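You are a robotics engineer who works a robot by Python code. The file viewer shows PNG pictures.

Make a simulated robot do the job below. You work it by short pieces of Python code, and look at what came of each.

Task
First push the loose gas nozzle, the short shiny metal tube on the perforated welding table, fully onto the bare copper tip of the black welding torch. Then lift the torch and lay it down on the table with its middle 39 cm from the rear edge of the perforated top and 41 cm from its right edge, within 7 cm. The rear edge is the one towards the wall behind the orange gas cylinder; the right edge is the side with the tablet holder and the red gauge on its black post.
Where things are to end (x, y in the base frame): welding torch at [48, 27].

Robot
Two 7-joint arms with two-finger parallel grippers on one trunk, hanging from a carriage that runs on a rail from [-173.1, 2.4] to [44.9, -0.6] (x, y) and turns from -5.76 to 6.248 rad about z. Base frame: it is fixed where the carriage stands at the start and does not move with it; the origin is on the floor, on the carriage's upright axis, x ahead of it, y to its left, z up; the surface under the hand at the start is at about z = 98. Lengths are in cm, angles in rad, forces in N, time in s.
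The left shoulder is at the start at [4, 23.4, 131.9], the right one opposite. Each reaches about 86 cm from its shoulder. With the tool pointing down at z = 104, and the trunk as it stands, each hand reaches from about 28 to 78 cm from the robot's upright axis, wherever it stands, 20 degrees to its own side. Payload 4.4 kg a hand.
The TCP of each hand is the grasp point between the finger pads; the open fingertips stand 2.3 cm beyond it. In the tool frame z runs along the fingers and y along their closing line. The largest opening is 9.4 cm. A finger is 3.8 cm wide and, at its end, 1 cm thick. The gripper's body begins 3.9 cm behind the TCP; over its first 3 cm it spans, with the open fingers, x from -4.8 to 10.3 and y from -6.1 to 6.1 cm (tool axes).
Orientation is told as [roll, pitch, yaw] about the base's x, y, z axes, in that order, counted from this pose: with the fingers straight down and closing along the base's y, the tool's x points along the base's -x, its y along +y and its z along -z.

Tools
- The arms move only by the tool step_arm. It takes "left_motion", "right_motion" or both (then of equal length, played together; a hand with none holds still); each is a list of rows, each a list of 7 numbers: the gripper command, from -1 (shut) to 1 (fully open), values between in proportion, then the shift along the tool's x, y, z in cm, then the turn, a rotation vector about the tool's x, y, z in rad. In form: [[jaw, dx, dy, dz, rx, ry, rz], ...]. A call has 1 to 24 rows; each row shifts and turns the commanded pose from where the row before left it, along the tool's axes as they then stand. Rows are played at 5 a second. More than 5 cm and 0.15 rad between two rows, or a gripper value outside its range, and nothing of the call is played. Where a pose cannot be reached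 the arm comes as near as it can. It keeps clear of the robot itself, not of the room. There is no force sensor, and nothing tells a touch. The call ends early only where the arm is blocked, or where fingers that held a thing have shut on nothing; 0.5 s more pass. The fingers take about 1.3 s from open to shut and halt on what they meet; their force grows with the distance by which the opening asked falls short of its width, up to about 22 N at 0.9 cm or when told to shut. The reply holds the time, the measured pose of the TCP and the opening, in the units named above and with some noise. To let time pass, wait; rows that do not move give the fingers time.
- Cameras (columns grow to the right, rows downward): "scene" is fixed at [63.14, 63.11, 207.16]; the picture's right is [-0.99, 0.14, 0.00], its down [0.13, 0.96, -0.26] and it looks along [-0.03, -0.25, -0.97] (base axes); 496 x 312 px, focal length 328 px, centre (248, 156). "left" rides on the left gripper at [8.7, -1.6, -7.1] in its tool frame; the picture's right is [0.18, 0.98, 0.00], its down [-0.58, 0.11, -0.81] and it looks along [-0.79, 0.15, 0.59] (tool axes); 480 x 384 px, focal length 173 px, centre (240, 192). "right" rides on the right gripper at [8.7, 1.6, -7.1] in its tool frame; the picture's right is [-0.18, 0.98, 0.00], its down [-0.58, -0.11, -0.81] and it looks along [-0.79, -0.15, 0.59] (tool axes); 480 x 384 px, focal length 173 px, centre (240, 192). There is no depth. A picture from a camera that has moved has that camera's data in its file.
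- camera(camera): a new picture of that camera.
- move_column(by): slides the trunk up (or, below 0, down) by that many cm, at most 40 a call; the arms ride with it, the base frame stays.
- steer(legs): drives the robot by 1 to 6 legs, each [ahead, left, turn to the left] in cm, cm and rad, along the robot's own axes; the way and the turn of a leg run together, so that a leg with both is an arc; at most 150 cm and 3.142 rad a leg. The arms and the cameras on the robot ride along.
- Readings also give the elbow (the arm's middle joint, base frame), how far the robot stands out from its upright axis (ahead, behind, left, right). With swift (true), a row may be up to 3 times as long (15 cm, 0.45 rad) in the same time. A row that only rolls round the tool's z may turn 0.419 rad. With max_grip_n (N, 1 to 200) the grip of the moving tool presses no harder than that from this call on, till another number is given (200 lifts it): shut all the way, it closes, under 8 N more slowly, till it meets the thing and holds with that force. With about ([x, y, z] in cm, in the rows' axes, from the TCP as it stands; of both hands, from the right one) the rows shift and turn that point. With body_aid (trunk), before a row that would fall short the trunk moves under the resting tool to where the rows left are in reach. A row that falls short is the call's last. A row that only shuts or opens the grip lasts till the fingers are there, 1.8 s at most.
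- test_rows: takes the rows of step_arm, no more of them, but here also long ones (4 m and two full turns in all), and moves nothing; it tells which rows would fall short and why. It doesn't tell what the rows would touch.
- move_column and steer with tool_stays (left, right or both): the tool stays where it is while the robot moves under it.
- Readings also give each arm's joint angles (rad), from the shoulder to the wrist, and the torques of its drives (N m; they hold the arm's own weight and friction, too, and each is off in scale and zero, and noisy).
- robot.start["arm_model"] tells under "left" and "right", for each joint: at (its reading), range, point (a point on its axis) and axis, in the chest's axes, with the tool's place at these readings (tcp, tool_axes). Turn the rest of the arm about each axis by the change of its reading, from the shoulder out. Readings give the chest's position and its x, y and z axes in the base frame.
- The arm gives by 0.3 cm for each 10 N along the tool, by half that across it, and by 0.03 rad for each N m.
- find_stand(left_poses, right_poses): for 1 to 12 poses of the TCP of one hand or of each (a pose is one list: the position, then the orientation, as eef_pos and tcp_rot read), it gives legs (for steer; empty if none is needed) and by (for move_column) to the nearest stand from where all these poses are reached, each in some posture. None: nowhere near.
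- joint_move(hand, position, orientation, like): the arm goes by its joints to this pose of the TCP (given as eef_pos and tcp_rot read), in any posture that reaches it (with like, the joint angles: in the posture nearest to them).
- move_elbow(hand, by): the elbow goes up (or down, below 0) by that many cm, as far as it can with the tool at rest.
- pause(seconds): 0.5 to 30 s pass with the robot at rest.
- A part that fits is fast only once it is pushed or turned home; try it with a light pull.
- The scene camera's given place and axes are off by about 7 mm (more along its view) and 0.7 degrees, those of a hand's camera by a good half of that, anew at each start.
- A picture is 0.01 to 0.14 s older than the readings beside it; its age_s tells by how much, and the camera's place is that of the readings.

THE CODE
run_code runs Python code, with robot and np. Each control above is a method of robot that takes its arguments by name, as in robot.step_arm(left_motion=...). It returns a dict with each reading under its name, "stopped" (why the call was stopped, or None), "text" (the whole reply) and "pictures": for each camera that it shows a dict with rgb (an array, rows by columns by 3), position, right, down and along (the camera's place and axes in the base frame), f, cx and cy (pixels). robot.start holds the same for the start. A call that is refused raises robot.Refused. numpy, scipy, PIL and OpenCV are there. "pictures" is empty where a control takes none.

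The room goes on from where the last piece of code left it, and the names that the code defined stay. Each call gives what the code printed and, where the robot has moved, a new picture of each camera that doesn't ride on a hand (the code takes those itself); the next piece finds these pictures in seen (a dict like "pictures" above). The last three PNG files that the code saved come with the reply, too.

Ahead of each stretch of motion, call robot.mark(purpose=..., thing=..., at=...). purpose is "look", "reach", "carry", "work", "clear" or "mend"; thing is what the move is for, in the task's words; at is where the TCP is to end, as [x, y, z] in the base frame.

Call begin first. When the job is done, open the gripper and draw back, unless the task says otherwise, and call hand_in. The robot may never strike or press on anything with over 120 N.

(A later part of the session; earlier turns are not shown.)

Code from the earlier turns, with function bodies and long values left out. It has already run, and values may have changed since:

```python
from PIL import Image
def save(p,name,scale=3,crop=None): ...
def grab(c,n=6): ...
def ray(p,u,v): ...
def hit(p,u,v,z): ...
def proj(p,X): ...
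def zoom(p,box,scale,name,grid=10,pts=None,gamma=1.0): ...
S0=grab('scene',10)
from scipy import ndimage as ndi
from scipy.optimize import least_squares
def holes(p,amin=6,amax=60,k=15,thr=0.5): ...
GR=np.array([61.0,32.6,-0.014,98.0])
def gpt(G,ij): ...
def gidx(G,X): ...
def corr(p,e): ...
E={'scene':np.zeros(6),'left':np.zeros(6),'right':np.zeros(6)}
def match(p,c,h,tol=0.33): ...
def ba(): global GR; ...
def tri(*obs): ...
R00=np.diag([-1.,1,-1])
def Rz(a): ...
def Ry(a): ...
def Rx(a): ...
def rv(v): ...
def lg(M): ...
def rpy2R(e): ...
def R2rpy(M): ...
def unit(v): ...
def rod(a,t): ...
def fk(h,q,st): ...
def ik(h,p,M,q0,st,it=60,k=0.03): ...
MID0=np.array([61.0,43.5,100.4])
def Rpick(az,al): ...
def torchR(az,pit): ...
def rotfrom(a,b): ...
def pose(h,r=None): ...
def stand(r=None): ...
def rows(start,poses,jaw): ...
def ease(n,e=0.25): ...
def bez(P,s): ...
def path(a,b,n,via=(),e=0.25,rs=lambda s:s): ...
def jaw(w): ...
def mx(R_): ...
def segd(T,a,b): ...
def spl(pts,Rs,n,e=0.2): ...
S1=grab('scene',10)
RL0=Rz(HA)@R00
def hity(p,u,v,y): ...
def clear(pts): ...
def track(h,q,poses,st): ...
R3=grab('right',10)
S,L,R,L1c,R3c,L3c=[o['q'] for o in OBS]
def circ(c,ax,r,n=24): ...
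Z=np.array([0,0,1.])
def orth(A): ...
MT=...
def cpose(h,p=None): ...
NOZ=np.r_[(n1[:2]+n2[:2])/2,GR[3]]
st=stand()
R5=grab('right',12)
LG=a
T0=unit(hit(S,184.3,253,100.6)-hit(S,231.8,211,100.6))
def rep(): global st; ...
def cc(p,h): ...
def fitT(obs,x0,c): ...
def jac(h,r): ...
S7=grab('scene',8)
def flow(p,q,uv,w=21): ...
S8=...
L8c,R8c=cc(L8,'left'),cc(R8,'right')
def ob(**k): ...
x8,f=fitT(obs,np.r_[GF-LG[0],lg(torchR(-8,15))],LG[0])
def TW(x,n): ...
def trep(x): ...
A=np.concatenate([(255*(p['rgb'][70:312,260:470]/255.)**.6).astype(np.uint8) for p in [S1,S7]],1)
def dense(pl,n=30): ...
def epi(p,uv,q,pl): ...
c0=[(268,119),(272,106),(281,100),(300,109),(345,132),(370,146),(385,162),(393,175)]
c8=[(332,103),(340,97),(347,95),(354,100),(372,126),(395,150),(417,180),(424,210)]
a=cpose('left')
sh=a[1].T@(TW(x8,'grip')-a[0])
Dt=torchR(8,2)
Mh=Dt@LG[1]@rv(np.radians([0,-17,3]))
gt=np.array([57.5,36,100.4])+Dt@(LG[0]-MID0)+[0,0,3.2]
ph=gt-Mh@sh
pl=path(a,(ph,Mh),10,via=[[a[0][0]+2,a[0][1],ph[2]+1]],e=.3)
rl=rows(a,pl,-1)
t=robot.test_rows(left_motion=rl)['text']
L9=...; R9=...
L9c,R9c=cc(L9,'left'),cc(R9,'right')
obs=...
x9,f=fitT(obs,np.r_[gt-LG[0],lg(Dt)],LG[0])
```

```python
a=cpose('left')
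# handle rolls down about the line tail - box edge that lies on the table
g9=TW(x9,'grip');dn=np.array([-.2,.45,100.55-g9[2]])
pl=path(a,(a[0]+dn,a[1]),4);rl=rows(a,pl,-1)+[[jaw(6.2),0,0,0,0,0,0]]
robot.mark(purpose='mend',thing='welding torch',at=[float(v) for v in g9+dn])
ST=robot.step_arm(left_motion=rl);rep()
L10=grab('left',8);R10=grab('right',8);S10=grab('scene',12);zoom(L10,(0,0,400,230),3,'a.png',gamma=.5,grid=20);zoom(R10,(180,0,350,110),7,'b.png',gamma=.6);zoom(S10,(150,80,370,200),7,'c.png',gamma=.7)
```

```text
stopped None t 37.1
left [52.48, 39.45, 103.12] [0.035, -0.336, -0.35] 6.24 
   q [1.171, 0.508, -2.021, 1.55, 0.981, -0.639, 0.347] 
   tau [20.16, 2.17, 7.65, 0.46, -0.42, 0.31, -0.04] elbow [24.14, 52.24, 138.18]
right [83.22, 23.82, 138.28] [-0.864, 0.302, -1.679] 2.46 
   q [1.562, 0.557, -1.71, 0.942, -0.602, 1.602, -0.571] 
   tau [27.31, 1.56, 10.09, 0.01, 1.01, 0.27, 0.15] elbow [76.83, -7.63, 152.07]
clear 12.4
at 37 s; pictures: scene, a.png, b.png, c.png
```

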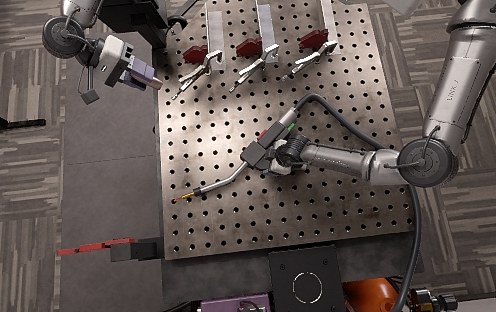

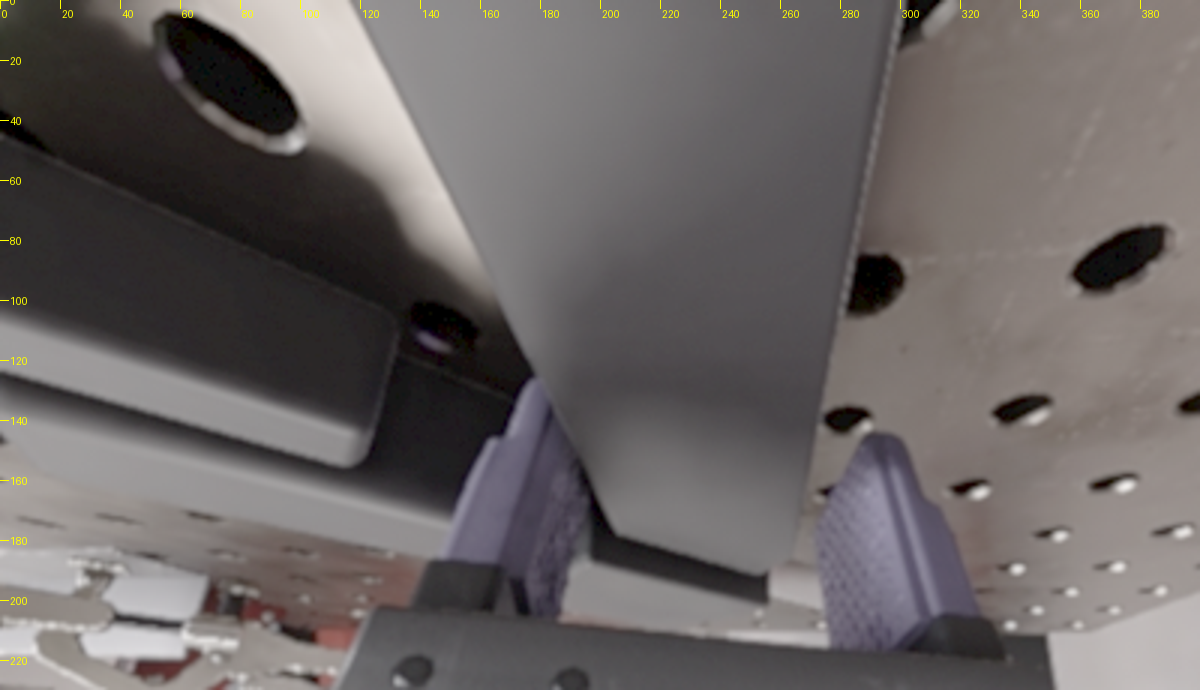

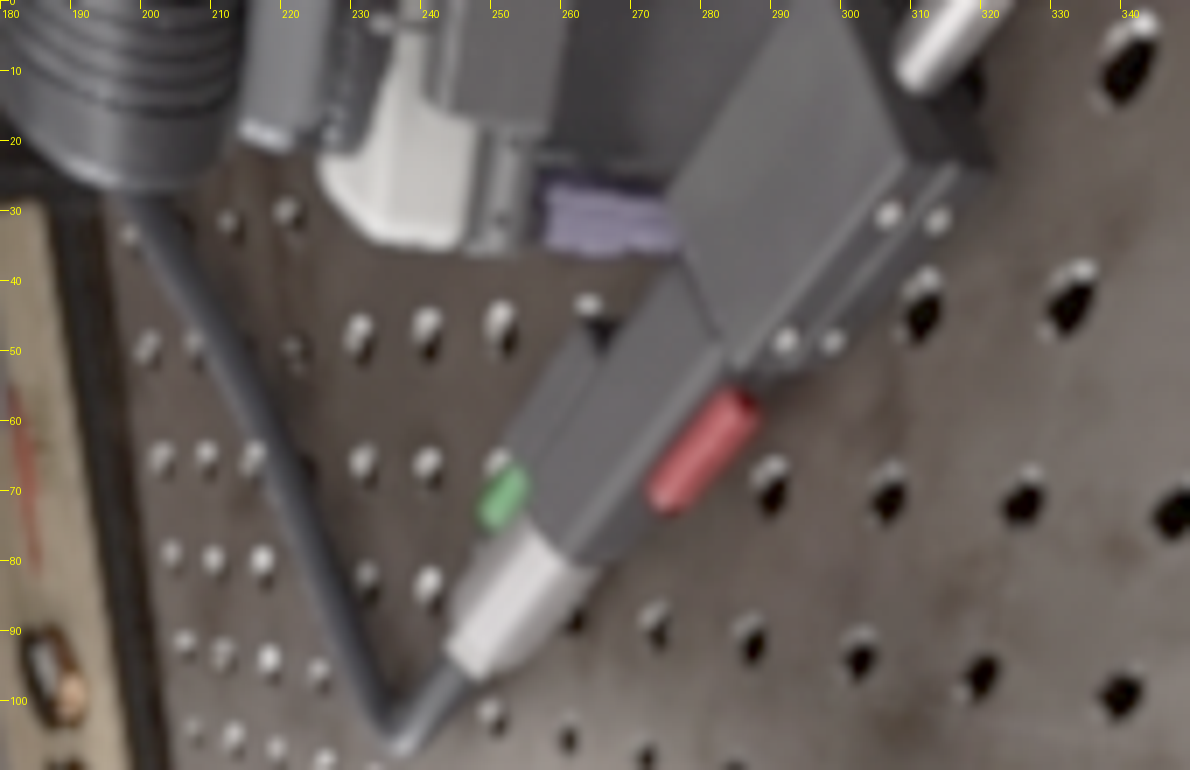

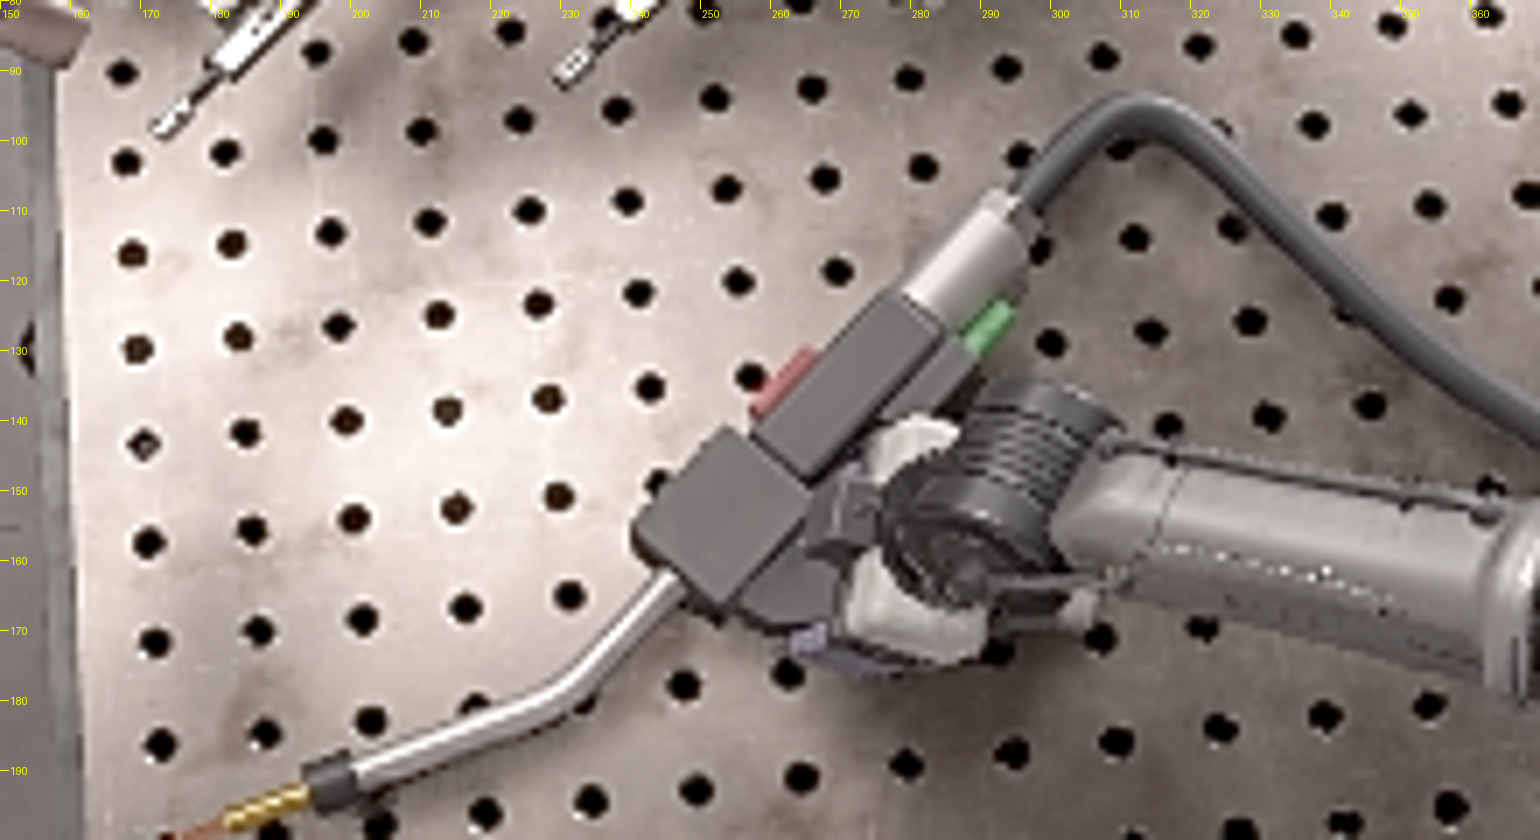

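```python
L10c,R10c=cc(L10,'left'),cc(R10,'right')
obs=[(S,ob(brass=(182.3,197.6),col=(194,193.3),bend=(230,179.8),A=(253.7,141),B=(265.8,150.5),C=(253,166.3),D=(240.6,155.3),tail=(295.5,109.7))),
 (R10c,ob(D=(308.8,22),A=(284.5,52.5),B=(274.5,29),tail=(246.5,95))),
 (L10c,ob(apex=(205.5,177),sub2=(133.5,106),sub=(117,156)))]
x10,f=fitT(obs,x9,LG[0]);print(f.reshape(-1,2).T);trep(x10)
print('edge',[hit(S,*u,GR[3]) for u in [(158.6,120),(160.5,160),(162,190),(165,258)]])
D10=rv(x10[3:]);t10=D10@T0;t10[2]=0;t10=unit(t10);col10=TW(x10,'col');col10[2]=100.6;g10=TW(x10,'grip');g10[2]=100.5;tail10=TW(x10,'tail')
az10=np.degrees(np.arctan2(t10[1],t10[0]))
def Rfit(az,al,roll=0): return Rz(az)@Rx(-roll)@Ry(90-al)@R00
rng=np.random.default_rng(0)
def best(h,p,M,s,seeds):
    out=[]
    for q0 in seeds:
        q,e,m,pts=ik(h,p,M,q0,s,it=40);out.append((round(e,1),-round(m,2),q,pts))
    return min(out,key=lambda o:o[:2])
SD=[[1.2,.3,-1.8,.8,-.5,1.5,r7] for r7 in (-1.5,1.5)]
for s in [(44.5,-.6,80,140),(44.5,-.6,95,140),(44.5,-.6,105,137)]:
    print(s)
    for rot in [0,-12,-22]:
        Q=Rz(rot);c=tail10+Q@(col10-tail10);g=tail10+Q@(g10-tail10);t=Q@t10
        o=best('left',g,Q@D10@LG[1],s,[ST['left_joint angles']]);print(' rot',rot,c,'L',o[:3])
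        for al in [0,30,55]:
            o=best('right',c+15*t,Rfit(az10+rot,al),s,SD);print('     al',al,o[:3],o[3][3],clear(o[3]))
```

```text
[[-1.47 -0.51  0.19 -0.62  0.38  0.09 -0.55 -1.28 -1.43  1.44  1.85  2.25  0.84 -2.99  0.52]
 [ 0.17 -0.11  0.53 -0.14  2.09  0.21 -0.52  1.03  0.93 -0.96 -1.43 -3.06  0.07  0.35  0.02]]
az,pitch [13.31  1.53] roll -2.4
  tip [ 85.56  47.76 101.27]
  col [ 78.92  46.01 101.09]
  mid [ 57.37  36.58 100.46]
  tail [ 42.2   22.   100.33]
  cap [41.8  40.46 99.61]
  grip [ 51.66  39.11 100.34]
in hand: shift [ 1.61 -0.76  2.52] rot(tool axes, deg) [  1.13  16.98 -12.42]
edge [array([89.31, 18.24, 97.81]), array([89.54, 32.76, 97.81]), array([89.68, 43.06, 97.81]), array([90.09, 64.71, 97.81])]
(44.5, -0.6, 80, 140)
 rot 0 [ 78.92  46.01 100.6 ] L (np.float64(0.0), np.float64(-0.69), array([ 1.17,  0.31, -1.77,  1.77,  1.15, -1.31,  0.02]))
     al 0 (np.float64(12.3), np.float64(-0.13), array([ 0.98,  0.64, -1.5 ,  0.47, -0.31,  1.88, -2.21])) [ 92.38  22.13 122.44] 6.1
     al 30 (np.float64(3.5), np.float64(-0.02), array([ 1.09,  0.44, -1.59,  0.06, -0.66,  1.93, -2.42])) [ 86.47  27.84 123.71] 7.8
     al 55 (np.float64(0.0), np.float64(-0.57), array([ 1.13,  0.7 , -1.54,  0.71, -1.03,  1.44, -2.13])) [ 94.62  22.79 127.15] 6.3
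 rot -12 [ 83.11  37.85 100.6 ] L (np.float64(0.0), np.float64(-0.61), array([ 1.17,  0.21, -1.79,  1.74,  1.15, -1.33, -0.12]))
     al 0 (np.float64(10.6), np.float64(-0.02), array([ 0.87,  0.59, -1.44,  0.05, -0.28,  1.99, -2.35])) [ 90.73  21.06 119.2 ] 5.9
     al 30 (np.float64(0.0), np.float64(-0.44), array([ 0.91,  0.96, -1.41,  0.83, -0.63,  1.57, -2.21])) [100.03  13.21 125.52] 3.3
     al 55 (np.float64(0.0), np.float64(-0.8), array([ 1.01,  1.1 , -1.52,  1.21, -1.  ,  1.21, -1.93])) [102.74  10.2  129.76] 2.8
 rot -22 [ 85.24  30.5  100.6 ] L (np.float64(0.0), np.float64(-0.54), array([ 1.16,  0.14, -1.8 ,  1.73,  1.15, -1.34, -0.23]))
     al 0 (np.float64(0.0), np.float64(-0.13), array([ 0.56,  1.02, -1.22,  0.76, -0.2 ,  1.87, -2.33])) [100.39   6.56 121.89] 0.7
     al 30 (np.float64(0.0), np.float64(-0.68), array([ 0.69,  1.26, -1.37,  1.19, -0.48,  1.33, -2.23])) [104.15   2.74 129.36] 0.0
     al 55 (np.float64(0.0), np.float64(-1.01), array([ 0.89,  1.37, -1.54,  1.49, -0.92,  1.  , -1.89])) [105.26   1.02 133.55] -0.5
(44.5, -0.6, 95, 140)
 rot 0 [ 78.92  46.01 100.6 ] L (np.float64(0.0), np.float64(-0.44), array([ 1.15,  0.04, -1.76,  1.57,  1.18, -1.34, -0.18]))
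     al 0 (np.float64(12.3), np.float64(-0.02), array([ 0.85,  0.69, -1.46,  0.05, -0.23,  1.99, -2.36])) [ 86.96  30.5  119.88] 11.9
     al 30 (np.float64(0.0), np.float64(-0.26), array([ 0.9 ,  0.93, -1.43,  0.53, -0.61,  1.74, -2.35])) [ 93.79  27.66 124.94] 11.2
     al 55 (np.float64(0.0), np.float64(-0.73), array([ 0.98,  1.15, -1.49,  1.06, -0.93,  1.28, -2.07])) [ 98.96  23.41 130.05] 10.4
 rot -12 [ 83.11  37.85 100.6 ] L (np.float64(0.0), np.float64(-0.36), array([ 1.13, -0.05, -1.77,  1.54,  1.17, -1.37, -0.33]))
     al 0 (np.float64(4.4), np.float64(-0.02), array([ 0.54,  1.  , -1.27,  0.46, -0.13,  1.99, -2.41])) [ 96.13  20.58 120.95] 9.4
     al 30 (np.float64(0.0), np.float64(-0.58), array([ 0.61,  1.32, -1.38,  1.05, -0.37,  1.43, -2.36])) [102.22  16.05 130.3 ] 8.4
     al 55 (np.float64(0.0), np.float64(-0.94), array([ 0.82,  1.46, -1.55,  1.38, -0.77,  1.02, -2.07])) [103.8   13.89 135.21] 8.3
 rot -22 [ 85.24  30.5  100.6 ] L (np.float64(0.0), np.float64(-0.29), array([ 1.11, -0.11, -1.78,  1.54,  1.16, -1.39, -0.44]))
     al 0 (np.float64(0.0), np.float64(-0.16), array([ 0.14,  1.27, -1.17,  0.9 ,  0.09,  1.84, -2.59])) [102.02  11.58 126.47] 6.6
     al 30 (np.float64(0.0), np.float64(-0.41), array([ 0.47,  1.53, -1.55,  1.29, -0.06,  1.24, -2.59])) [104.48  10.77 135.98] 7.5
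     al 55 (np.float64(0.0), np.float64(-0.8), array([ 0.79,  1.67, -1.74,  1.59, -0.55,  0.8 , -2.2 ])) [105.     7.82 140.13] 7.4
(44.5, -0.6, 105, 137)
 rot 0 [ 78.92  46.01 100.6 ] L (np.float64(0.0), np.float64(-0.27), array([ 1.18, -0.13, -1.75,  1.48,  1.23, -1.39, -0.29]))
     al 0 (np.float64(14.0), np.float64(-0.02), array([ 0.69,  0.91, -1.37,  0.15, -0.14,  1.99, -2.38])) [ 88.42  32.64 117.73] 14.6
     al 30 (np.float64(0.0), np.float64(-0.4), array([ 0.73,  1.28, -1.4 ,  0.88, -0.43,  1.6 , -2.35])) [ 97.49  27.53 127.21] 13.7
     al 55 (np.float64(0.0), np.float64(-0.82), array([ 0.91,  1.45, -1.54,  1.25, -0.78,  1.18, -2.1 ])) [100.06  24.74 132.36] 13.1
 rot -12 [ 83.11  37.85 100.6 ] L (np.float64(0.0), np.float64(-0.19), array([ 1.16, -0.21, -1.75,  1.47,  1.22, -1.42, -0.44]))
     al 0 (np.float64(0.0), np.float64(-0.04), array([ 0.19,  1.29, -1.21,  0.79,  0.12,  1.97, -2.55])) [ 99.17  21.93 124.34] 12.3
     al 30 (np.float64(0.0), np.float64(-0.44), array([ 0.56,  1.56, -1.61,  1.2 , -0.07,  1.37, -2.56])) [101.82  20.65 134.07] 12.2
     al 55 (np.float64(0.0), np.float64(-0.79), array([ 0.89,  1.72, -1.77,  1.5 , -0.57,  0.94, -2.21])) [102.92  16.82 138.03] 11.3
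 rot -22 [ 85.24  30.5  100.6 ] L (np.float64(0.0), np.float64(-0.14), array([ 1.13, -0.26, -1.76,  1.47,  1.19, -1.45, -0.55]))
     al 0 (np.float64(0.0), np.float64(-0.1), array([-0.05,  1.44, -1.41,  1.04,  0.41,  1.9 , -2.88])) [101.56  18.93 129.08] 11.4
     al 30 (np.float64(0.0), np.float64(-0.19), array([ 0.67,  1.71, -2.01,  1.38,  0.18,  1.28, -2.81])) [102.95  16.64 138.  ] 11.3
     al 55 (np.float64(0.0), np.float64(-0.44), array([ 1.16,  1.95, -2.13,  1.66, -0.56,  0.84, -2.23])) [103.54   7.96 139.96] 7.4
at 37 s; pictures: none, as the robot has not moved
```

```python
AL=43.;nT=np.array([np.sin(np.radians(AL)),0,np.cos(np.radians(AL))]);uT=np.array([nT[2],0,-nT[0]])
S2T=(44.3,-.6,97.,st[3])
def sim_stand(h,q,ps,s0,s1,n=14):
    cs=[]
    for s in np.linspace(s0,s1,n):
        q,e,m,pts=ik(h,*ps,q,s,it=8,k=0);cs.append(float(clear(pts)))
    print('  stand',h,cs if h=='right' else '',q,pts[3],round(e,1),round(m,2));return q
def sim(h,q,a,b,s,name,via=()):
    q,pts,i=track(h,q,path(a,b,14,via=via),s);print('  ',name,q,pts[3],{k:float(v) for k,v in i.items()});return q
b=cpose('right');qr=np.array(ST['right_joint angles'])
view=(col10+7*t10+[0,0,14],Rfit(az10,AL+10));pre=(col10+15*t10+[0,0,.9],Rfit(az10,AL));home=(col10+5*t10+[0,0,.9],Rfit(az10,AL))
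S3T=S2T[:3]+(141.,)
for N2,phi in [(gpt(GR,[4.5,-.5])[0],170),(gpt(GR,[4.5,-.5])[0],135),(gpt(GR,[3.5,-1.5])[0],150)]:
    sd=(N2+[0,0,5.3],Rpick(phi,0));M=Rpick(phi,AL);rg=(N2-M@(5.0*nT-.9*uT),M);print(N2,phi,M@nT)
    print(' steer first')
    q=sim_stand('right',qr,b,st,S2T);q=sim('right',q,b,sd,S2T,'down',[sd[0]+[0,0,15]]);q=sim('right',q,sd,rg,S2T,'tilt');q=sim('right',q,rg,view,S2T,'view',[rg[0]+[0,0,12]])
    q=sim_stand('right',q,view,S2T,S3T,5);q=sim('right',q,view,pre,S3T,'pre');q=sim('right',q,pre,home,S3T,'home')
q=sim_stand('left',np.array(ST['left_joint angles']),cpose('left'),st,S2T)
```

```text
[83.29 29.91 97.81] 170 [-0.98  0.17 -0.07]
 steer first
  stand right [12.4, 12.3, 12.6, 12.7, 12.8, 12.8, 12.6, 12.4, 12.1, 11.8, 11.6, 11.5, 11.6, 11.8] [ 1.59  2.31 -1.74  2.41 -0.85  1.05 -0.08] [ 99.41 -12.9  151.8 ] 0.0 0.1
   down [ 1.25  1.26 -2.38  1.97 -2.36  0.67 -0.11] [100.3   22.56 146.26] {'clr': 11.6, 'end': 18.6, 'err': 0.0, 'mar': 0.11}
   tilt [ 0.39  1.32 -1.58  1.45 -0.16  0.59 -2.54] [101.71  15.19 141.22] {'clr': 14.2, 'end': 14.2, 'err': 0.35, 'mar': 0.02}
   view [ 0.96  1.26 -1.51  1.4  -0.94  1.12 -1.88] [100.02  22.37 144.57] {'clr': 14.4, 'end': 18.2, 'err': 0.0, 'mar': 0.48}
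  stand right [18.2, 16.2, 14.2, 12.5, 10.9] [ 1.13  1.4  -1.44  1.59 -0.98  1.28 -1.68] [102.07  19.42 137.32] 0.0 0.73
   pre [ 0.91  1.12 -1.47  0.88 -0.71  1.45 -2.24] [ 97.34  25.34 129.56] {'clr': 10.9, 'end': 11.7, 'err': 0.0, 'mar': 0.56}
   home [ 0.9   1.2  -1.49  1.32 -0.75  1.16 -2.02] [ 99.1   23.16 131.01] {'clr': 11.3, 'end': 11.3, 'err': 0.0, 'mar': 0.57}
[83.29 29.91 97.81] 135 [-0.71  0.71 -0.07]
 steer first
  stand right [12.4, 12.3, 12.6, 12.7, 12.8, 12.8, 12.6, 12.4, 12.1, 11.8, 11.6, 11.5, 11.6, 11.8] [ 1.59  2.31 -1.74  2.41 -0.85  1.05 -0.08] [ 99.41 -12.9  151.8 ] 0.0 0.1
   down [ 1.21  1.27 -2.33  1.97 -2.36  0.68  0.47] [100.49  22.05 145.99] {'clr': 11.9, 'end': 18.4, 'err': 0.0, 'mar': 0.11}
   tilt [-0.6   1.22 -0.52  1.68 -2.84 -0.2   0.4 ] [102.2    4.65 139.47] {'clr': 4.3, 'end': 4.3, 'err': 3.04, 'mar': 0.02}
   view [ 2.    1.13 -2.55  1.44 -2.84 -1.07  0.8 ] [ 97.96  27.09 157.54] {'clr': 5.2, 'end': 20.8, 'err': 50.4, 'mar': 0.02}
  stand right [20.8, 18.4, 16.0, 13.7, 11.6] [ 2.37  1.4  -2.55  1.46 -2.84 -1.44  1.11] [102.44  18.26 145.13] 60.5 0.02
   pre [ 1.49  0.98 -2.55  0.88 -2.84 -1.37  0.56] [ 94.21  31.85 136.56] {'clr': 11.6, 'end': 13.2, 'err': 59.87, 'mar': 0.02}
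   home [ 1.72  1.02 -2.55  1.34 -2.84 -1.06  0.66] [ 95.29  31.05 141.49] {'clr': 13.2, 'end': 13.3, 'err': 29.21, 'mar': 0.02}
[78.22 24.98 97.81] 150 [-0.86  0.5  -0.07]
 steer first
  stand right [12.4, 12.3, 12.6, 12.7, 12.8, 12.8, 12.6, 12.4, 12.1, 11.8, 11.6, 11.5, 11.6, 11.8] [ 1.59  2.31 -1.74  2.41 -0.85  1.05 -0.08] [ 99.41 -12.9  151.8 ] 0.0 0.1
   down [ 1.18  1.19 -2.42  2.12 -2.62  0.77  0.56] [ 99.08  24.11 144.48] {'clr': 11.9, 'end': 18.5, 'err': 0.0, 'mar': 0.09}
   tilt [-0.43  1.29 -0.82  1.75 -2.84 -0.23  0.23] [102.52   7.18 140.28] {'clr': 6.8, 'end': 6.8, 'err': 3.68, 'mar': 0.02}
   view [ 1.99  1.13 -2.55  1.44 -2.84 -1.07  0.8 ] [ 97.96  27.09 157.53] {'clr': 7.5, 'end': 20.8, 'err': 51.87, 'mar': 0.02}
  stand right [20.8, 18.4, 16.0, 13.7, 11.6] [ 2.37  1.4  -2.55  1.46 -2.84 -1.44  1.11] [102.44  18.26 145.13] 60.5 0.02
   pre [ 1.49  0.98 -2.55  0.88 -2.84 -1.37  0.56] [ 94.21  31.85 136.56] {'clr': 11.6, 'end': 13.2, 'err': 59.87, 'mar': 0.02}
   home [ 1.72  1.02 -2.55  1.34 -2.84 -1.06  0.66] [ 95.29  31.05 141.49] {'clr': 13.2, 'end': 13.3, 'err': 29.21, 'mar': 0.02}
  stand left  [ 1.18 -0.05 -2.11  1.32  1.45 -0.69 -0.59] [ 20.96  34.61 136.91] 0.0 0.35
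at 37 s; pictures: none, as the robot has not moved
```

```python
for N2,phi in [(gpt(GR,[4.5,-.5])[0],180),(gpt(GR,[4.5,-.5])[0],150),(gpt(GR,[3.5,-1.5])[0],160)]:
    sd=(N2+[0,0,5.3],Rpick(phi,0));M=Rpick(phi,-AL);rg=(N2-M@(5.0*nT-.9*uT),M);print(N2,phi,M@nT)
    print(' steer first')
    q=sim_stand('right',qr,b,st,S2T);q=sim('right',q,b,sd,S2T,'down',[sd[0]+[0,0,15]]);q=sim('right',q,sd,rg,S2T,'tilt');q=sim('right',q,rg,view,S2T,'view',[rg[0]+[0,0,12]])
    q=sim_stand('right',q,view,S2T,S3T,5);q=sim('right',q,view,pre,S3T,'pre');q=sim('right',q,pre,home,S3T,'home')
    print(' regrip first')
    q=sim('right',qr,b,sd,st,'down',[sd[0]+[0,0,15]]);q=sim('right',q,sd,rg,st,'tilt')
    q=sim_stand('right',q,rg,st,S2T);q=sim('right',q,rg,view,S2T,'view',[rg[0]+[0,0,12]])
def P6(ps): return [*map(float,ps[0]),*map(float,R2rpy(ps[1]))]
print(robot.find_stand(left_poses=[P6((g10,Rz(az10-34.1)@RL0))],right_poses=[P6(pre),P6(home),P6(view)])['text'])
```

```text
[83.29 29.91 97.81] 180 [ 0.  0. -1.]
 steer first
  stand right [12.4, 12.3, 12.6, 12.7, 12.8, 12.8, 12.6, 12.4, 12.1, 11.8, 11.6, 11.5, 11.6, 11.8] [ 1.59  2.31 -1.74  2.41 -0.85  1.05 -0.08] [ 99.41 -12.9  151.8 ] 0.0 0.1
   down [ 1.26  1.25 -2.4   1.97 -2.36  0.66 -0.28] [100.23  22.74 146.35] {'clr': 11.4, 'end': 18.6, 'err': 0.0, 'mar': 0.11}
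   tilt [ 1.15  0.88 -2.4   1.94 -2.41  1.49  0.13] [ 91.59  31.84 140.27] {'clr': 18.6, 'end': 19.6, 'err': 0.0, 'mar': 0.17}
   view [ 1.42  1.22 -2.15  1.4  -0.68  0.99 -2.02] [ 99.22  25.28 148.73] {'clr': 18.9, 'end': 19.6, 'err': 0.0, 'mar': 0.16}
  stand right [19.6, 17.4, 15.3, 13.3, 11.6] [ 1.71  1.37 -2.13  1.59 -0.85  1.18 -1.76] [101.77  20.67 140.75] 0.0 0.44
   pre [ 1.23  1.09 -2.1   0.88 -0.36  1.36 -2.38] [ 96.58  28.06 132.93] {'clr': 11.6, 'end': 12.5, 'err': 0.0, 'mar': 0.42}
   home [ 1.33  1.16 -2.13  1.32 -0.45  1.06 -2.19] [ 98.19  26.5  135.22] {'clr': 12.3, 'end': 12.4, 'err': 0.0, 'mar': 0.43}
 regrip first
   down [ 1.1  -0.05 -2.01  0.13 -1.21  1.05 -2.25] [ 62.31   8.64 134.64] {'clr': 10.0, 'end': 15.3, 'err': 1.38, 'mar': 0.06}
   tilt [-0.75 -0.38 -1.38  0.05 -0.84  1.99 -2.98] [ 12.13 -17.22 127.77] {'clr': 15.7, 'end': 39.3, 'err': 227.12, 'mar': 0.02}
  stand right [38.5, 19.1, 22.9, 25.7, 25.9, 24.7, 23.3, 21.9, 20.7, 19.5, 18.4, 17.4, 16.4, 15.4] [-0.16 -0.38  0.6   1.94  2.25  1.21 -2.  ] [ 55.22   1.74 117.35] 0.5 0.02
   view [ 1.05 -0.03  1.62  1.4   2.11  1.99 -2.98] [ 65.18  38.62 133.78] {'clr': 15.4, 'end': 20.9, 'err': 6.71, 'mar': 0.02}
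[83.29 29.91 97.81] 150 [ 0.  0. -1.]
 steer first
  stand right [12.4, 12.3, 12.6, 12.7, 12.8, 12.8, 12.6, 12.4, 12.1, 11.8, 11.6, 11.5, 11.6, 11.8] [ 1.59  2.31 -1.74  2.41 -0.85  1.05 -0.08] [ 99.41 -12.9  151.8 ] 0.0 0.1
   down [ 1.22  1.27 -2.35  1.97 -2.36  0.68  0.22] [100.42  22.25 146.1 ] {'clr': 11.8, 'end': 18.5, 'err': 0.0, 'mar': 0.11}
   tilt [ 1.23  0.86 -2.4   1.8  -1.97  1.35  0.3 ] [ 90.95  33.12 141.82] {'clr': 18.5, 'end': 20.0, 'err': 0.0, 'mar': 0.16}
   view [ 1.4   1.22 -2.13  1.4  -0.7   0.99 -2.01] [ 99.27  25.15 148.57] {'clr': 19.1, 'end': 19.5, 'err': 0.0, 'mar': 0.16}
  stand right [19.5, 17.3, 15.2, 13.3, 11.6] [ 1.69  1.38 -2.1   1.59 -0.85  1.19 -1.76] [101.79  20.6  140.58] 0.0 0.47
   pre [ 1.22  1.09 -2.07  0.88 -0.37  1.37 -2.38] [ 96.63  27.95 132.81] {'clr': 11.6, 'end': 12.5, 'err': 0.0, 'mar': 0.45}
   home [ 1.31  1.17 -2.11  1.32 -0.47  1.06 -2.18] [ 98.25  26.36 135.07] {'clr': 12.3, 'end': 12.3, 'err': 0.0, 'mar': 0.46}
 regrip first
   down [ 1.16  0.06 -2.04  0.4  -1.26  1.   -1.58] [ 65.83   6.23 136.28] {'clr': 9.3, 'end': 11.4, 'err': 1.71, 'mar': 0.16}
   tilt [ 1.13 -0.16 -2.53  0.37 -1.67  1.16 -0.98] [ 60.    10.72 134.88] {'clr': 11.5, 'end': 18.4, 'err': 2.56, 'mar': 0.03}
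  stand right [18.4, 17.8, 16.0, 16.1, 16.8, 17.0, 17.3, 17.7, 18.1, 18.5, 19.0, 19.5, 20.0, 20.5] [ 1.31  0.79 -2.55  1.8  -1.91  1.26  0.34] [ 89.03  35.17 143.12] 0.0 0.02
   view [ 1.47  1.2  -2.23  1.4  -0.65  0.97 -2.04] [ 99.02  25.72 149.26] {'clr': 19.5, 'end': 19.7, 'err': 0.01, 'mar': 0.02}
[78.22 24.98 97.81] 160 [-0.  0. -1.]
 steer first
  stand right [12.4, 12.3, 12.6, 12.7, 12.8, 12.8, 12.6, 12.4, 12.1, 11.8, 11.6, 11.5, 11.6, 11.8] [ 1.59  2.31 -1.74  2.41 -0.85  1.05 -0.08] [ 99.41 -12.9  151.8 ] 0.0 0.1
   down [ 1.18  1.19 -2.42  2.12 -2.62  0.77  0.39] [ 99.04  24.19 144.51] {'clr': 11.8, 'end': 18.6, 'err': 0.0, 'mar': 0.1}
   tilt [ 1.17  0.75 -2.44  1.96 -2.1   1.44  0.48] [ 87.79  34.55 139.29] {'clr': 18.6, 'end': 20.1, 'err': 0.0, 'mar': 0.13}
   view [ 1.47  1.2  -2.23  1.4  -0.64  0.97 -2.04] [ 99.01  25.73 149.28] {'clr': 19.3, 'end': 19.7, 'err': 0.0, 'mar': 0.07}
  stand right [19.7, 17.5, 15.4, 13.5, 11.7] [ 1.79  1.36 -2.22  1.59 -0.82  1.17 -1.78] [101.67  20.92 141.32] 0.0 0.34
   pre [ 1.26  1.08 -2.17  0.88 -0.31  1.36 -2.4 ] [ 96.4   28.43 133.28] {'clr': 11.7, 'end': 12.6, 'err': 0.0, 'mar': 0.34}
   home [ 1.37  1.15 -2.21  1.32 -0.41  1.05 -2.22] [ 97.96  26.98 135.73] {'clr': 12.5, 'end': 12.5, 'err': 0.0, 'mar': 0.36}
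 regrip first
   down [ 1.24  0.29 -2.07  0.96 -1.51  0.9  -1.36] [ 71.55  -0.05 139.27] {'clr': 4.9, 'end': 4.9, 'err': 0.0, 'mar': 0.41}
   tilt [ 1.28  0.01 -2.46  0.99 -2.02  1.18 -0.65] [ 66.27   7.86 139.55] {'clr': 5.1, 'end': 13.0, 'err': 0.0, 'mar': 0.11}
  stand right [13.0, 12.3, 12.6, 13.5, 15.0, 15.8, 16.4, 17.0, 17.7, 18.2, 18.8, 19.3, 19.9, 20.4] [ 1.23  0.69 -2.54  1.96 -2.06  1.36  0.52] [ 85.95  36.26 140.32] 0.0 0.03
   view [ 1.49  1.2  -2.25  1.4  -0.63  0.97 -2.05] [ 98.93  25.89 149.47] {'clr': 19.4, 'end': 19.8, 'err': 0.04, 'mar': 0.02}
legs: [[15.93, -13.67, 0.0], [0.0, 0.0, 1.047]]
by: -20.0
at 37 s; pictures: scene
```

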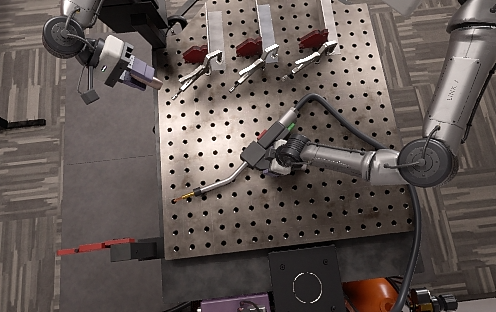

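```python
a=cpose('left');b=cpose('right')
N2=gpt(GR,[4.5,-.5])[0]
azT0=np.degrees(np.arctan2(T0[1],T0[0]))
GL=(np.r_[g10[:2],100.5],Rz(az10-azT0)@Rz(13.6)@R00);up=(np.array([82.3,28.5,120]),Rpick(165,0))
n=14
pl=path(a,GL,n,via=[(a[0]+GL[0])/2+[0,0,1]],rs=lambda s:min(1,1.3*s));pr=path(b,up,n)
rl=rows(a,pl,jaw(6.2));rr=rows(b,pr,-1);print(mx(rl),mx(rr))
q,pts,i=track('right',np.array(ST['right_joint angles']),pr,st);print(q,i);sim_stand('right',q,up,st,S2T)
t=robot.test_rows(left_motion=rl,right_motion=rr)['text'];print(t)
if 'every row' in t and i['clr']>6 and mx(rr)[1]<.15:
    robot.mark(purpose='mend',thing='gas nozzle and welding torch',at=[float(v) for v in N2+[0,0,5.3]])
    ST=robot.step_arm(left_motion=rl,right_motion=rr);rep()
    L11=grab('left',8);R11=grab('right',10);save(L11,'a.png',2);save(R11,'b.png',2.5)
```

```text
(np.float64(0.36), np.float64(0.046)) (np.float64(1.64), np.float64(0.133))
[ 1.49  0.35 -1.97  1.08 -1.43  1.16 -1.47] {'clr': np.float64(10.5), 'end': np.float64(10.5), 'err': np.float64(0.0), 'mar': np.float64(0.38)}
  stand right [10.5, 10.5, 11.2, 12.0, 12.7, 13.2, 13.7, 14.0, 14.2, 14.4, 14.5, 14.7, 15.0, 15.6] [ 1.65  1.68 -2.29  2.4  -2.08  1.16 -0.36] [104.47   9.2  150.55] 0.0 0.12
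every row is in reach
stopped None t 40.8
left [51.51, 39.22, 100.36] [0.001, 0.004, -0.131] 6.18 
   q [1.164, 0.363, -2.054, 1.379, 1.239, -0.916, 0.401] 
   tau [17.86, 1.34, 5.98, 1.13, -0.11, -0.29, 0.03] elbow [28.31, 49.27, 137.12]
right [82.29, 28.47, 120.35] [0.001, 0.003, -0.261] 2.46 
   q [1.499, 0.354, -1.97, 1.089, -1.424, 1.162, -1.473] 
   tau [25.89, 1.43, 9.8, -1.61, 0.09, 0.07, 0.07] elbow [74.65, -0.52, 149.0]
clear 10.7
at 41 s; pictures: scene, a.png, b.png
```

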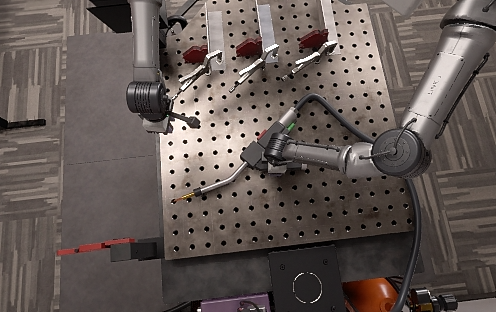

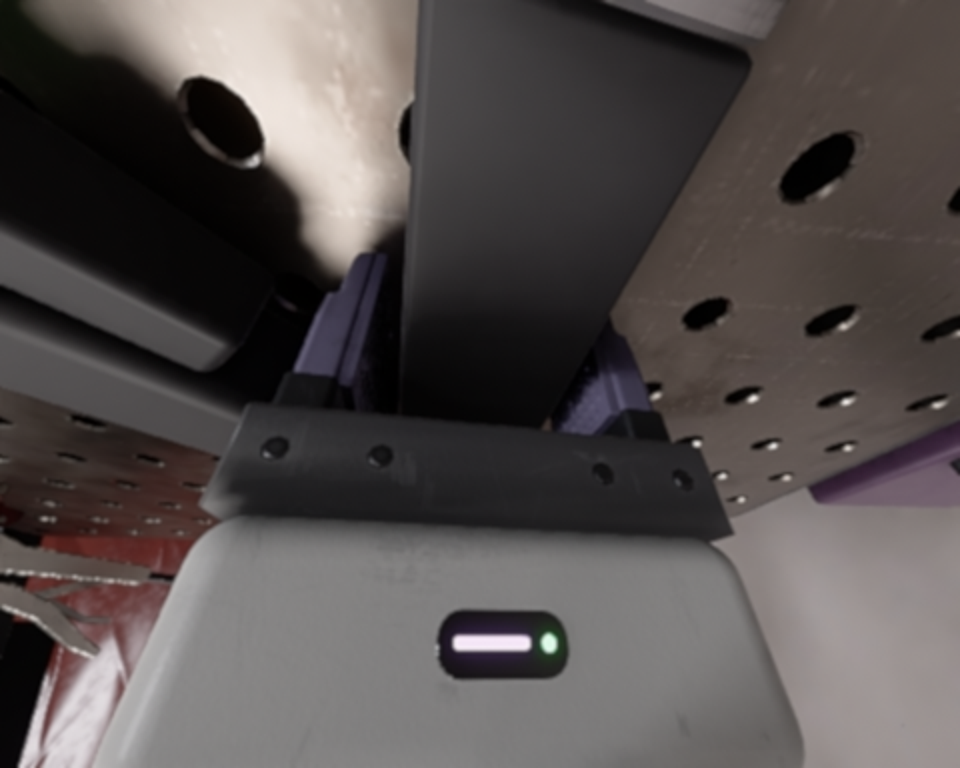

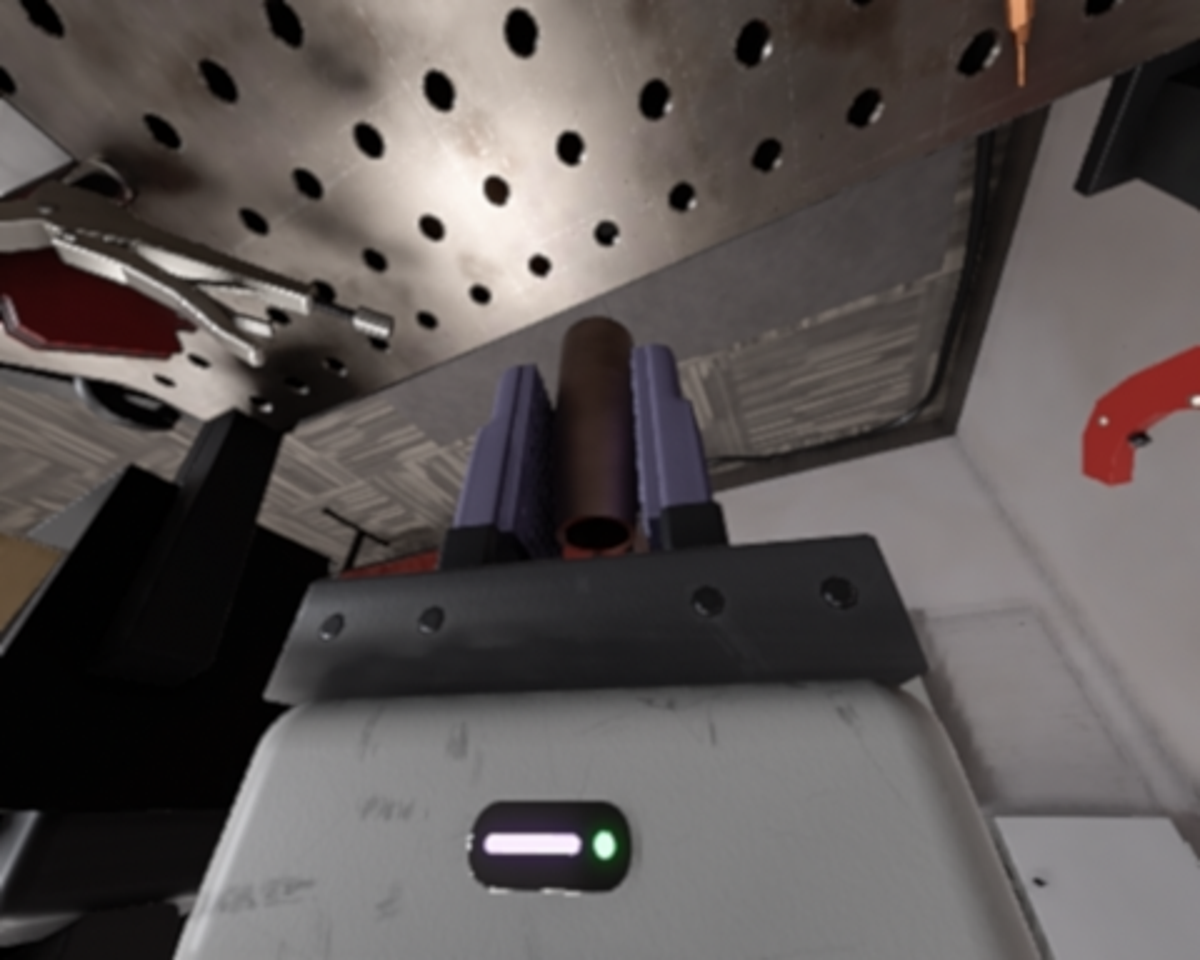

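```python
def samp(g,uv): return ndi.map_coordinates(g,[uv[...,1]-.5,uv[...,0]-.5],order=1,mode='nearest')
def edge(g,uv,nn,rg,sign=1):
    s=np.arange(-rg,rg+.01,.25);pr=samp(g,uv[:,None]+s[None,:,None]*nn[:,None]);d=ndi.gaussian_filter1d(pr,2,axis=1,order=1)*4
    d=np.abs(d) if sign==0 else d*sign
    k=d[:,1:-1].argmax(1)+1;i=np.arange(len(k));y0,y1,y2=d[i,k-1],d[i,k],d[i,k+1]
    off=s[k]+.25*np.clip((y0-y2)/(2*(y0-2*y1+y2)-1e-9),-1,1)
    return off,np.where((k>1)&(k<len(s)-2),y1,0)
def pnp(p,h,vmax=215,mask=None,rmax=32):
    q=cc(p,h);g=p['rgbf'].mean(2);rr=0.8
    ij=np.array([[i,j] for i in range(-10,6) for j in range(-6,7)]);C=gpt(GR,ij)
    C=C[((C-q['position'])@q['along']>2)&(np.linalg.norm(C-q['position'],axis=1)<rmax)];u=proj(q,C);C=C[(u[:,0]>8)&(u[:,0]<472)&(u[:,1]>8)&(u[:,1]<vmax)]
    th=np.linspace(0,2*np.pi,20,endpoint=False);U=np.c_[np.cos(th),np.sin(th),0*th]
    ins=samp(g,proj(q,C));out=np.percentile(samp(g,proj(q,C[:,None]+1.4*U)),25,axis=1);C=C[ins<.6*out]
    Cs=np.repeat(C,20,0);Us=np.tile(U,(len(C),1));Ts=np.c_[-Us[:,1],Us[:,0],Us[:,2]]
    for rg in [5,3,2]:
        uv=proj(q,Cs+rr*Us);tg=proj(q,Cs+rr*Us+.01*Ts)-uv;nn=np.c_[tg[:,1],-tg[:,0]];nn/=np.linalg.norm(nn,axis=1,keepdims=True);nn*=np.sign(((uv-proj(q,Cs))*nn).sum(1))[:,None]
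        off,sg=edge(g,uv,nn,rg);ok=sg>4;tgt=uv+off[:,None]*nn
        s=least_squares(lambda x:np.r_[((proj(corr(q,x[:6]),Cs+x[6]*Us)-tgt)*nn).sum(1)[ok],x[:3]/.5,x[3:6]/.004],np.r_[np.zeros(6),rr],loss='cauchy',f_scale=.3)
        q=corr(q,s.x[:6]);rr=s.x[6]
    q0=cc(p,h);A=lambda z:np.array([z['right'],z['down'],z['along']]).T
    print('pnp holes',len(C),'r',round(rr,3),'res',np.median(np.abs(s.fun)).round(2),'dpos',q['position']-q0['position'],'drot deg',np.degrees(lg(A(q)@A(q0).T)))
    return q
def tpose(q,h):  # tool pose from a corrected camera
    A=np.array([q['right'],q['down'],q['along']]).T@rv(E[h][3:]).T;M=A@MT[h][1].T
    return q['position']-A@E[h][:3]-M@MT[h][0],M
R3p=pnp(R3,'right',rmax=40);R5p=pnp(R5,'right');R11p=pnp(R11,'right',rmax=45)
for q in [R3p,R5p,R11p]: p,M=tpose(q,'right');print(p,np.degrees(R2rpy(M)))
print(flow(R5,R11,[(238,213)],25))
print(hit(R3p,237.9,85.3,GR[3]),hit(R3p,237.8,115.6,GR[3]+7.2))
zoom(R5,(190,105,295,230),8,'a.png',gamma=.5,pts=proj(R5p,np.r_[circ(NOZ,Z,1.25),circ(NOZ+7.2*Z,Z,1.0),circ(NOZ+7.2*Z,Z,.75)]))
p5,M5=tpose(R5p,'right');p,M=tpose(R11p,'right');f=lambda X:(X-p5)@M5@M.T+p
zoom(R11,(190,105,295,230),8,'b.png',gamma=.5,pts=proj(R11p,f(np.r_[circ(NOZ,Z,1.25),circ(NOZ+7.2*Z,Z,1.0),circ(NOZ+7.2*Z,Z,.75)])))
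```

```text
pnp holes 28 r 0.748 res 0.25 dpos [ 0.01 -0.01  0.04] drot deg [0.15 0.01 0.02]
pnp holes 15 r 0.751 res 0.36 dpos [ 0.09 -0.14 -0.02] drot deg [ 0.5   0.19 -0.31]
pnp holes 25 r 0.758 res 0.22 dpos [-0.14  0.21 -0.05] drot deg [-0.28  0.11 -0.18]
[ 82.14  19.13 114.34] [  0.38   0.8  -81.66]
[ 81.9   18.92 102.99] [ -0.44   0.5  -88.1 ]
[ 82.13  28.75 120.14] [ -0.19   0.27 -14.97]
[[-0.18  0.79]]
[81.93 18.94 97.81] [ 81.92  18.92 105.01]
at 41 s; pictures: a.png, b.png
```

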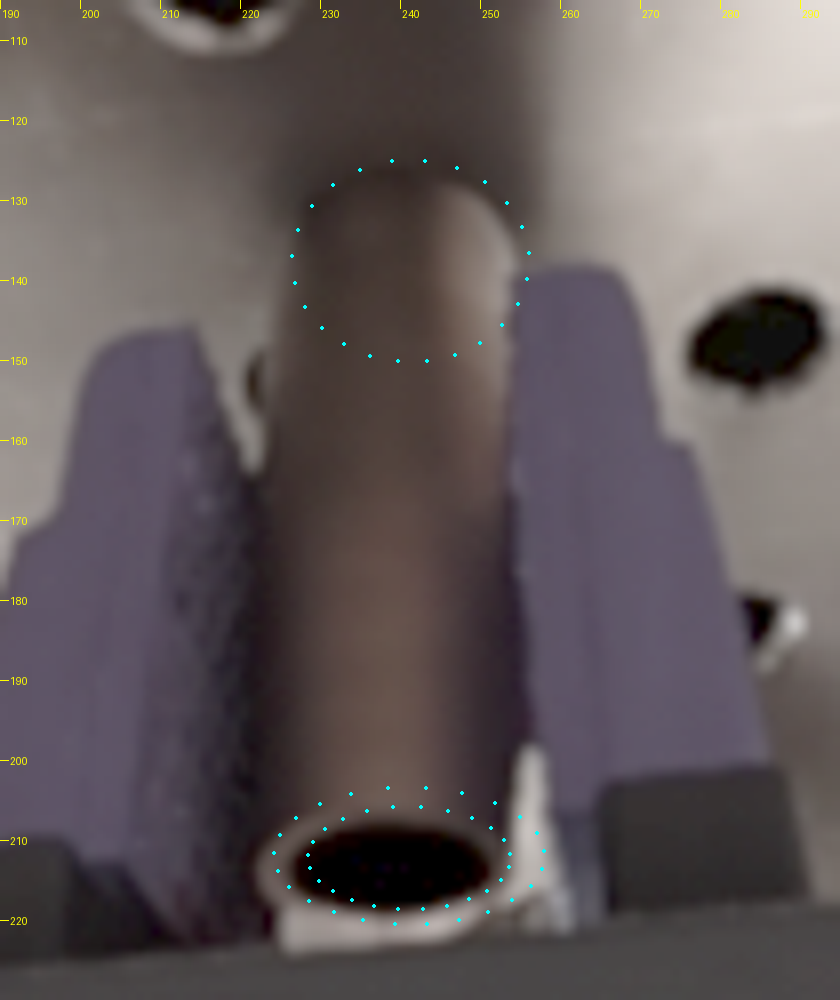

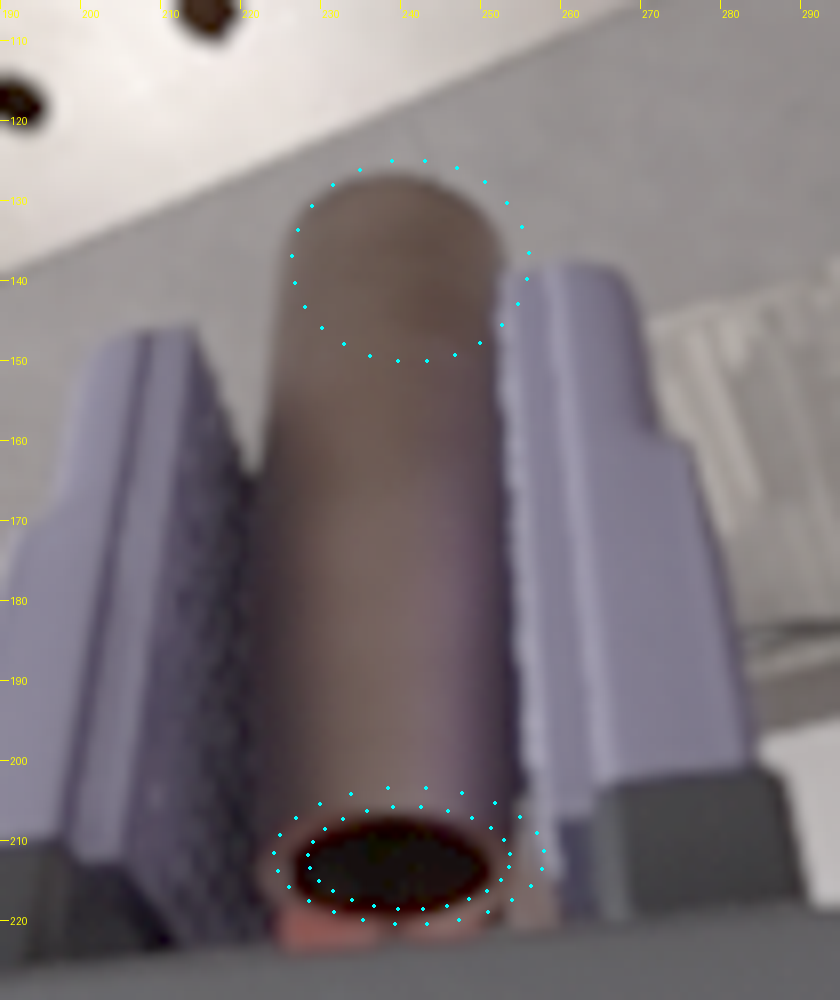

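```python
N2=gpt(GR,[3.5,-1.5])[0];PHI=168
b=(tpose(R11p,'right')[0],cpose('right')[1]);sd=(np.r_[N2[:2],102.95],Rpick(PHI,0))
pr=path(b,sd,9,via=[sd[0]+[0,0,6]],e=.4);rr=rows(b,pr,-1);print(mx(rr))
q,pts,i=track('right',np.array(ST['right_joint angles']),pr,st);print(q,i)
t=robot.test_rows(right_motion=rr)['text'];print(t)
if 'every row' in t and i['clr']>2:
    robot.mark(purpose='mend',thing='gas nozzle',at=[float(v) for v in sd[0]])
    ST=robot.step_arm(right_motion=rr);rep()
    R12=grab('right',10);save(R12,'b.png',2.5);R12p=pnp(R12,'right');p,M=tpose(R12p,'right');print(p,np.degrees(R2rpy(M)))
```

```text
(np.float64(3.14), np.float64(0.008))
[ 1.22  0.29 -2.04  0.96 -1.54  0.92 -1.5 ] {'clr': np.float64(4.6), 'end': np.float64(4.7), 'err': np.float64(0.0), 'mar': np.float64(0.52)}
every row is in reach
stopped None t 43.0
left [51.46, 39.25, 100.35] [-0.001, 0.002, -0.13] 6.18 
   q [1.164, 0.365, -2.053, 1.381, 1.239, -0.915, 0.403] 
   tau [17.02, 1.3, 5.44, 0.76, 0.0, -0.31, -0.04] elbow [28.31, 49.27, 137.12]
right [78.43, 24.73, 103.12] [0.004, 0.0, -0.209] 2.46 
   q [1.218, 0.304, -2.023, 0.972, -1.557, 0.922, -1.496] 
   tau [25.45, 1.71, 8.42, -0.44, 0.08, 0.07, 0.05] elbow [71.84, -0.6, 138.7]
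clear 4.3
pnp holes 23 r 0.758 res 0.46 dpos [-0.13  0.1  -0.04] drot deg [-0.01  0.26 -0.08]
[ 78.2   24.97 103.02] [  0.13   0.35 -12.06]
at 43 s; pictures: scene, b.png
```

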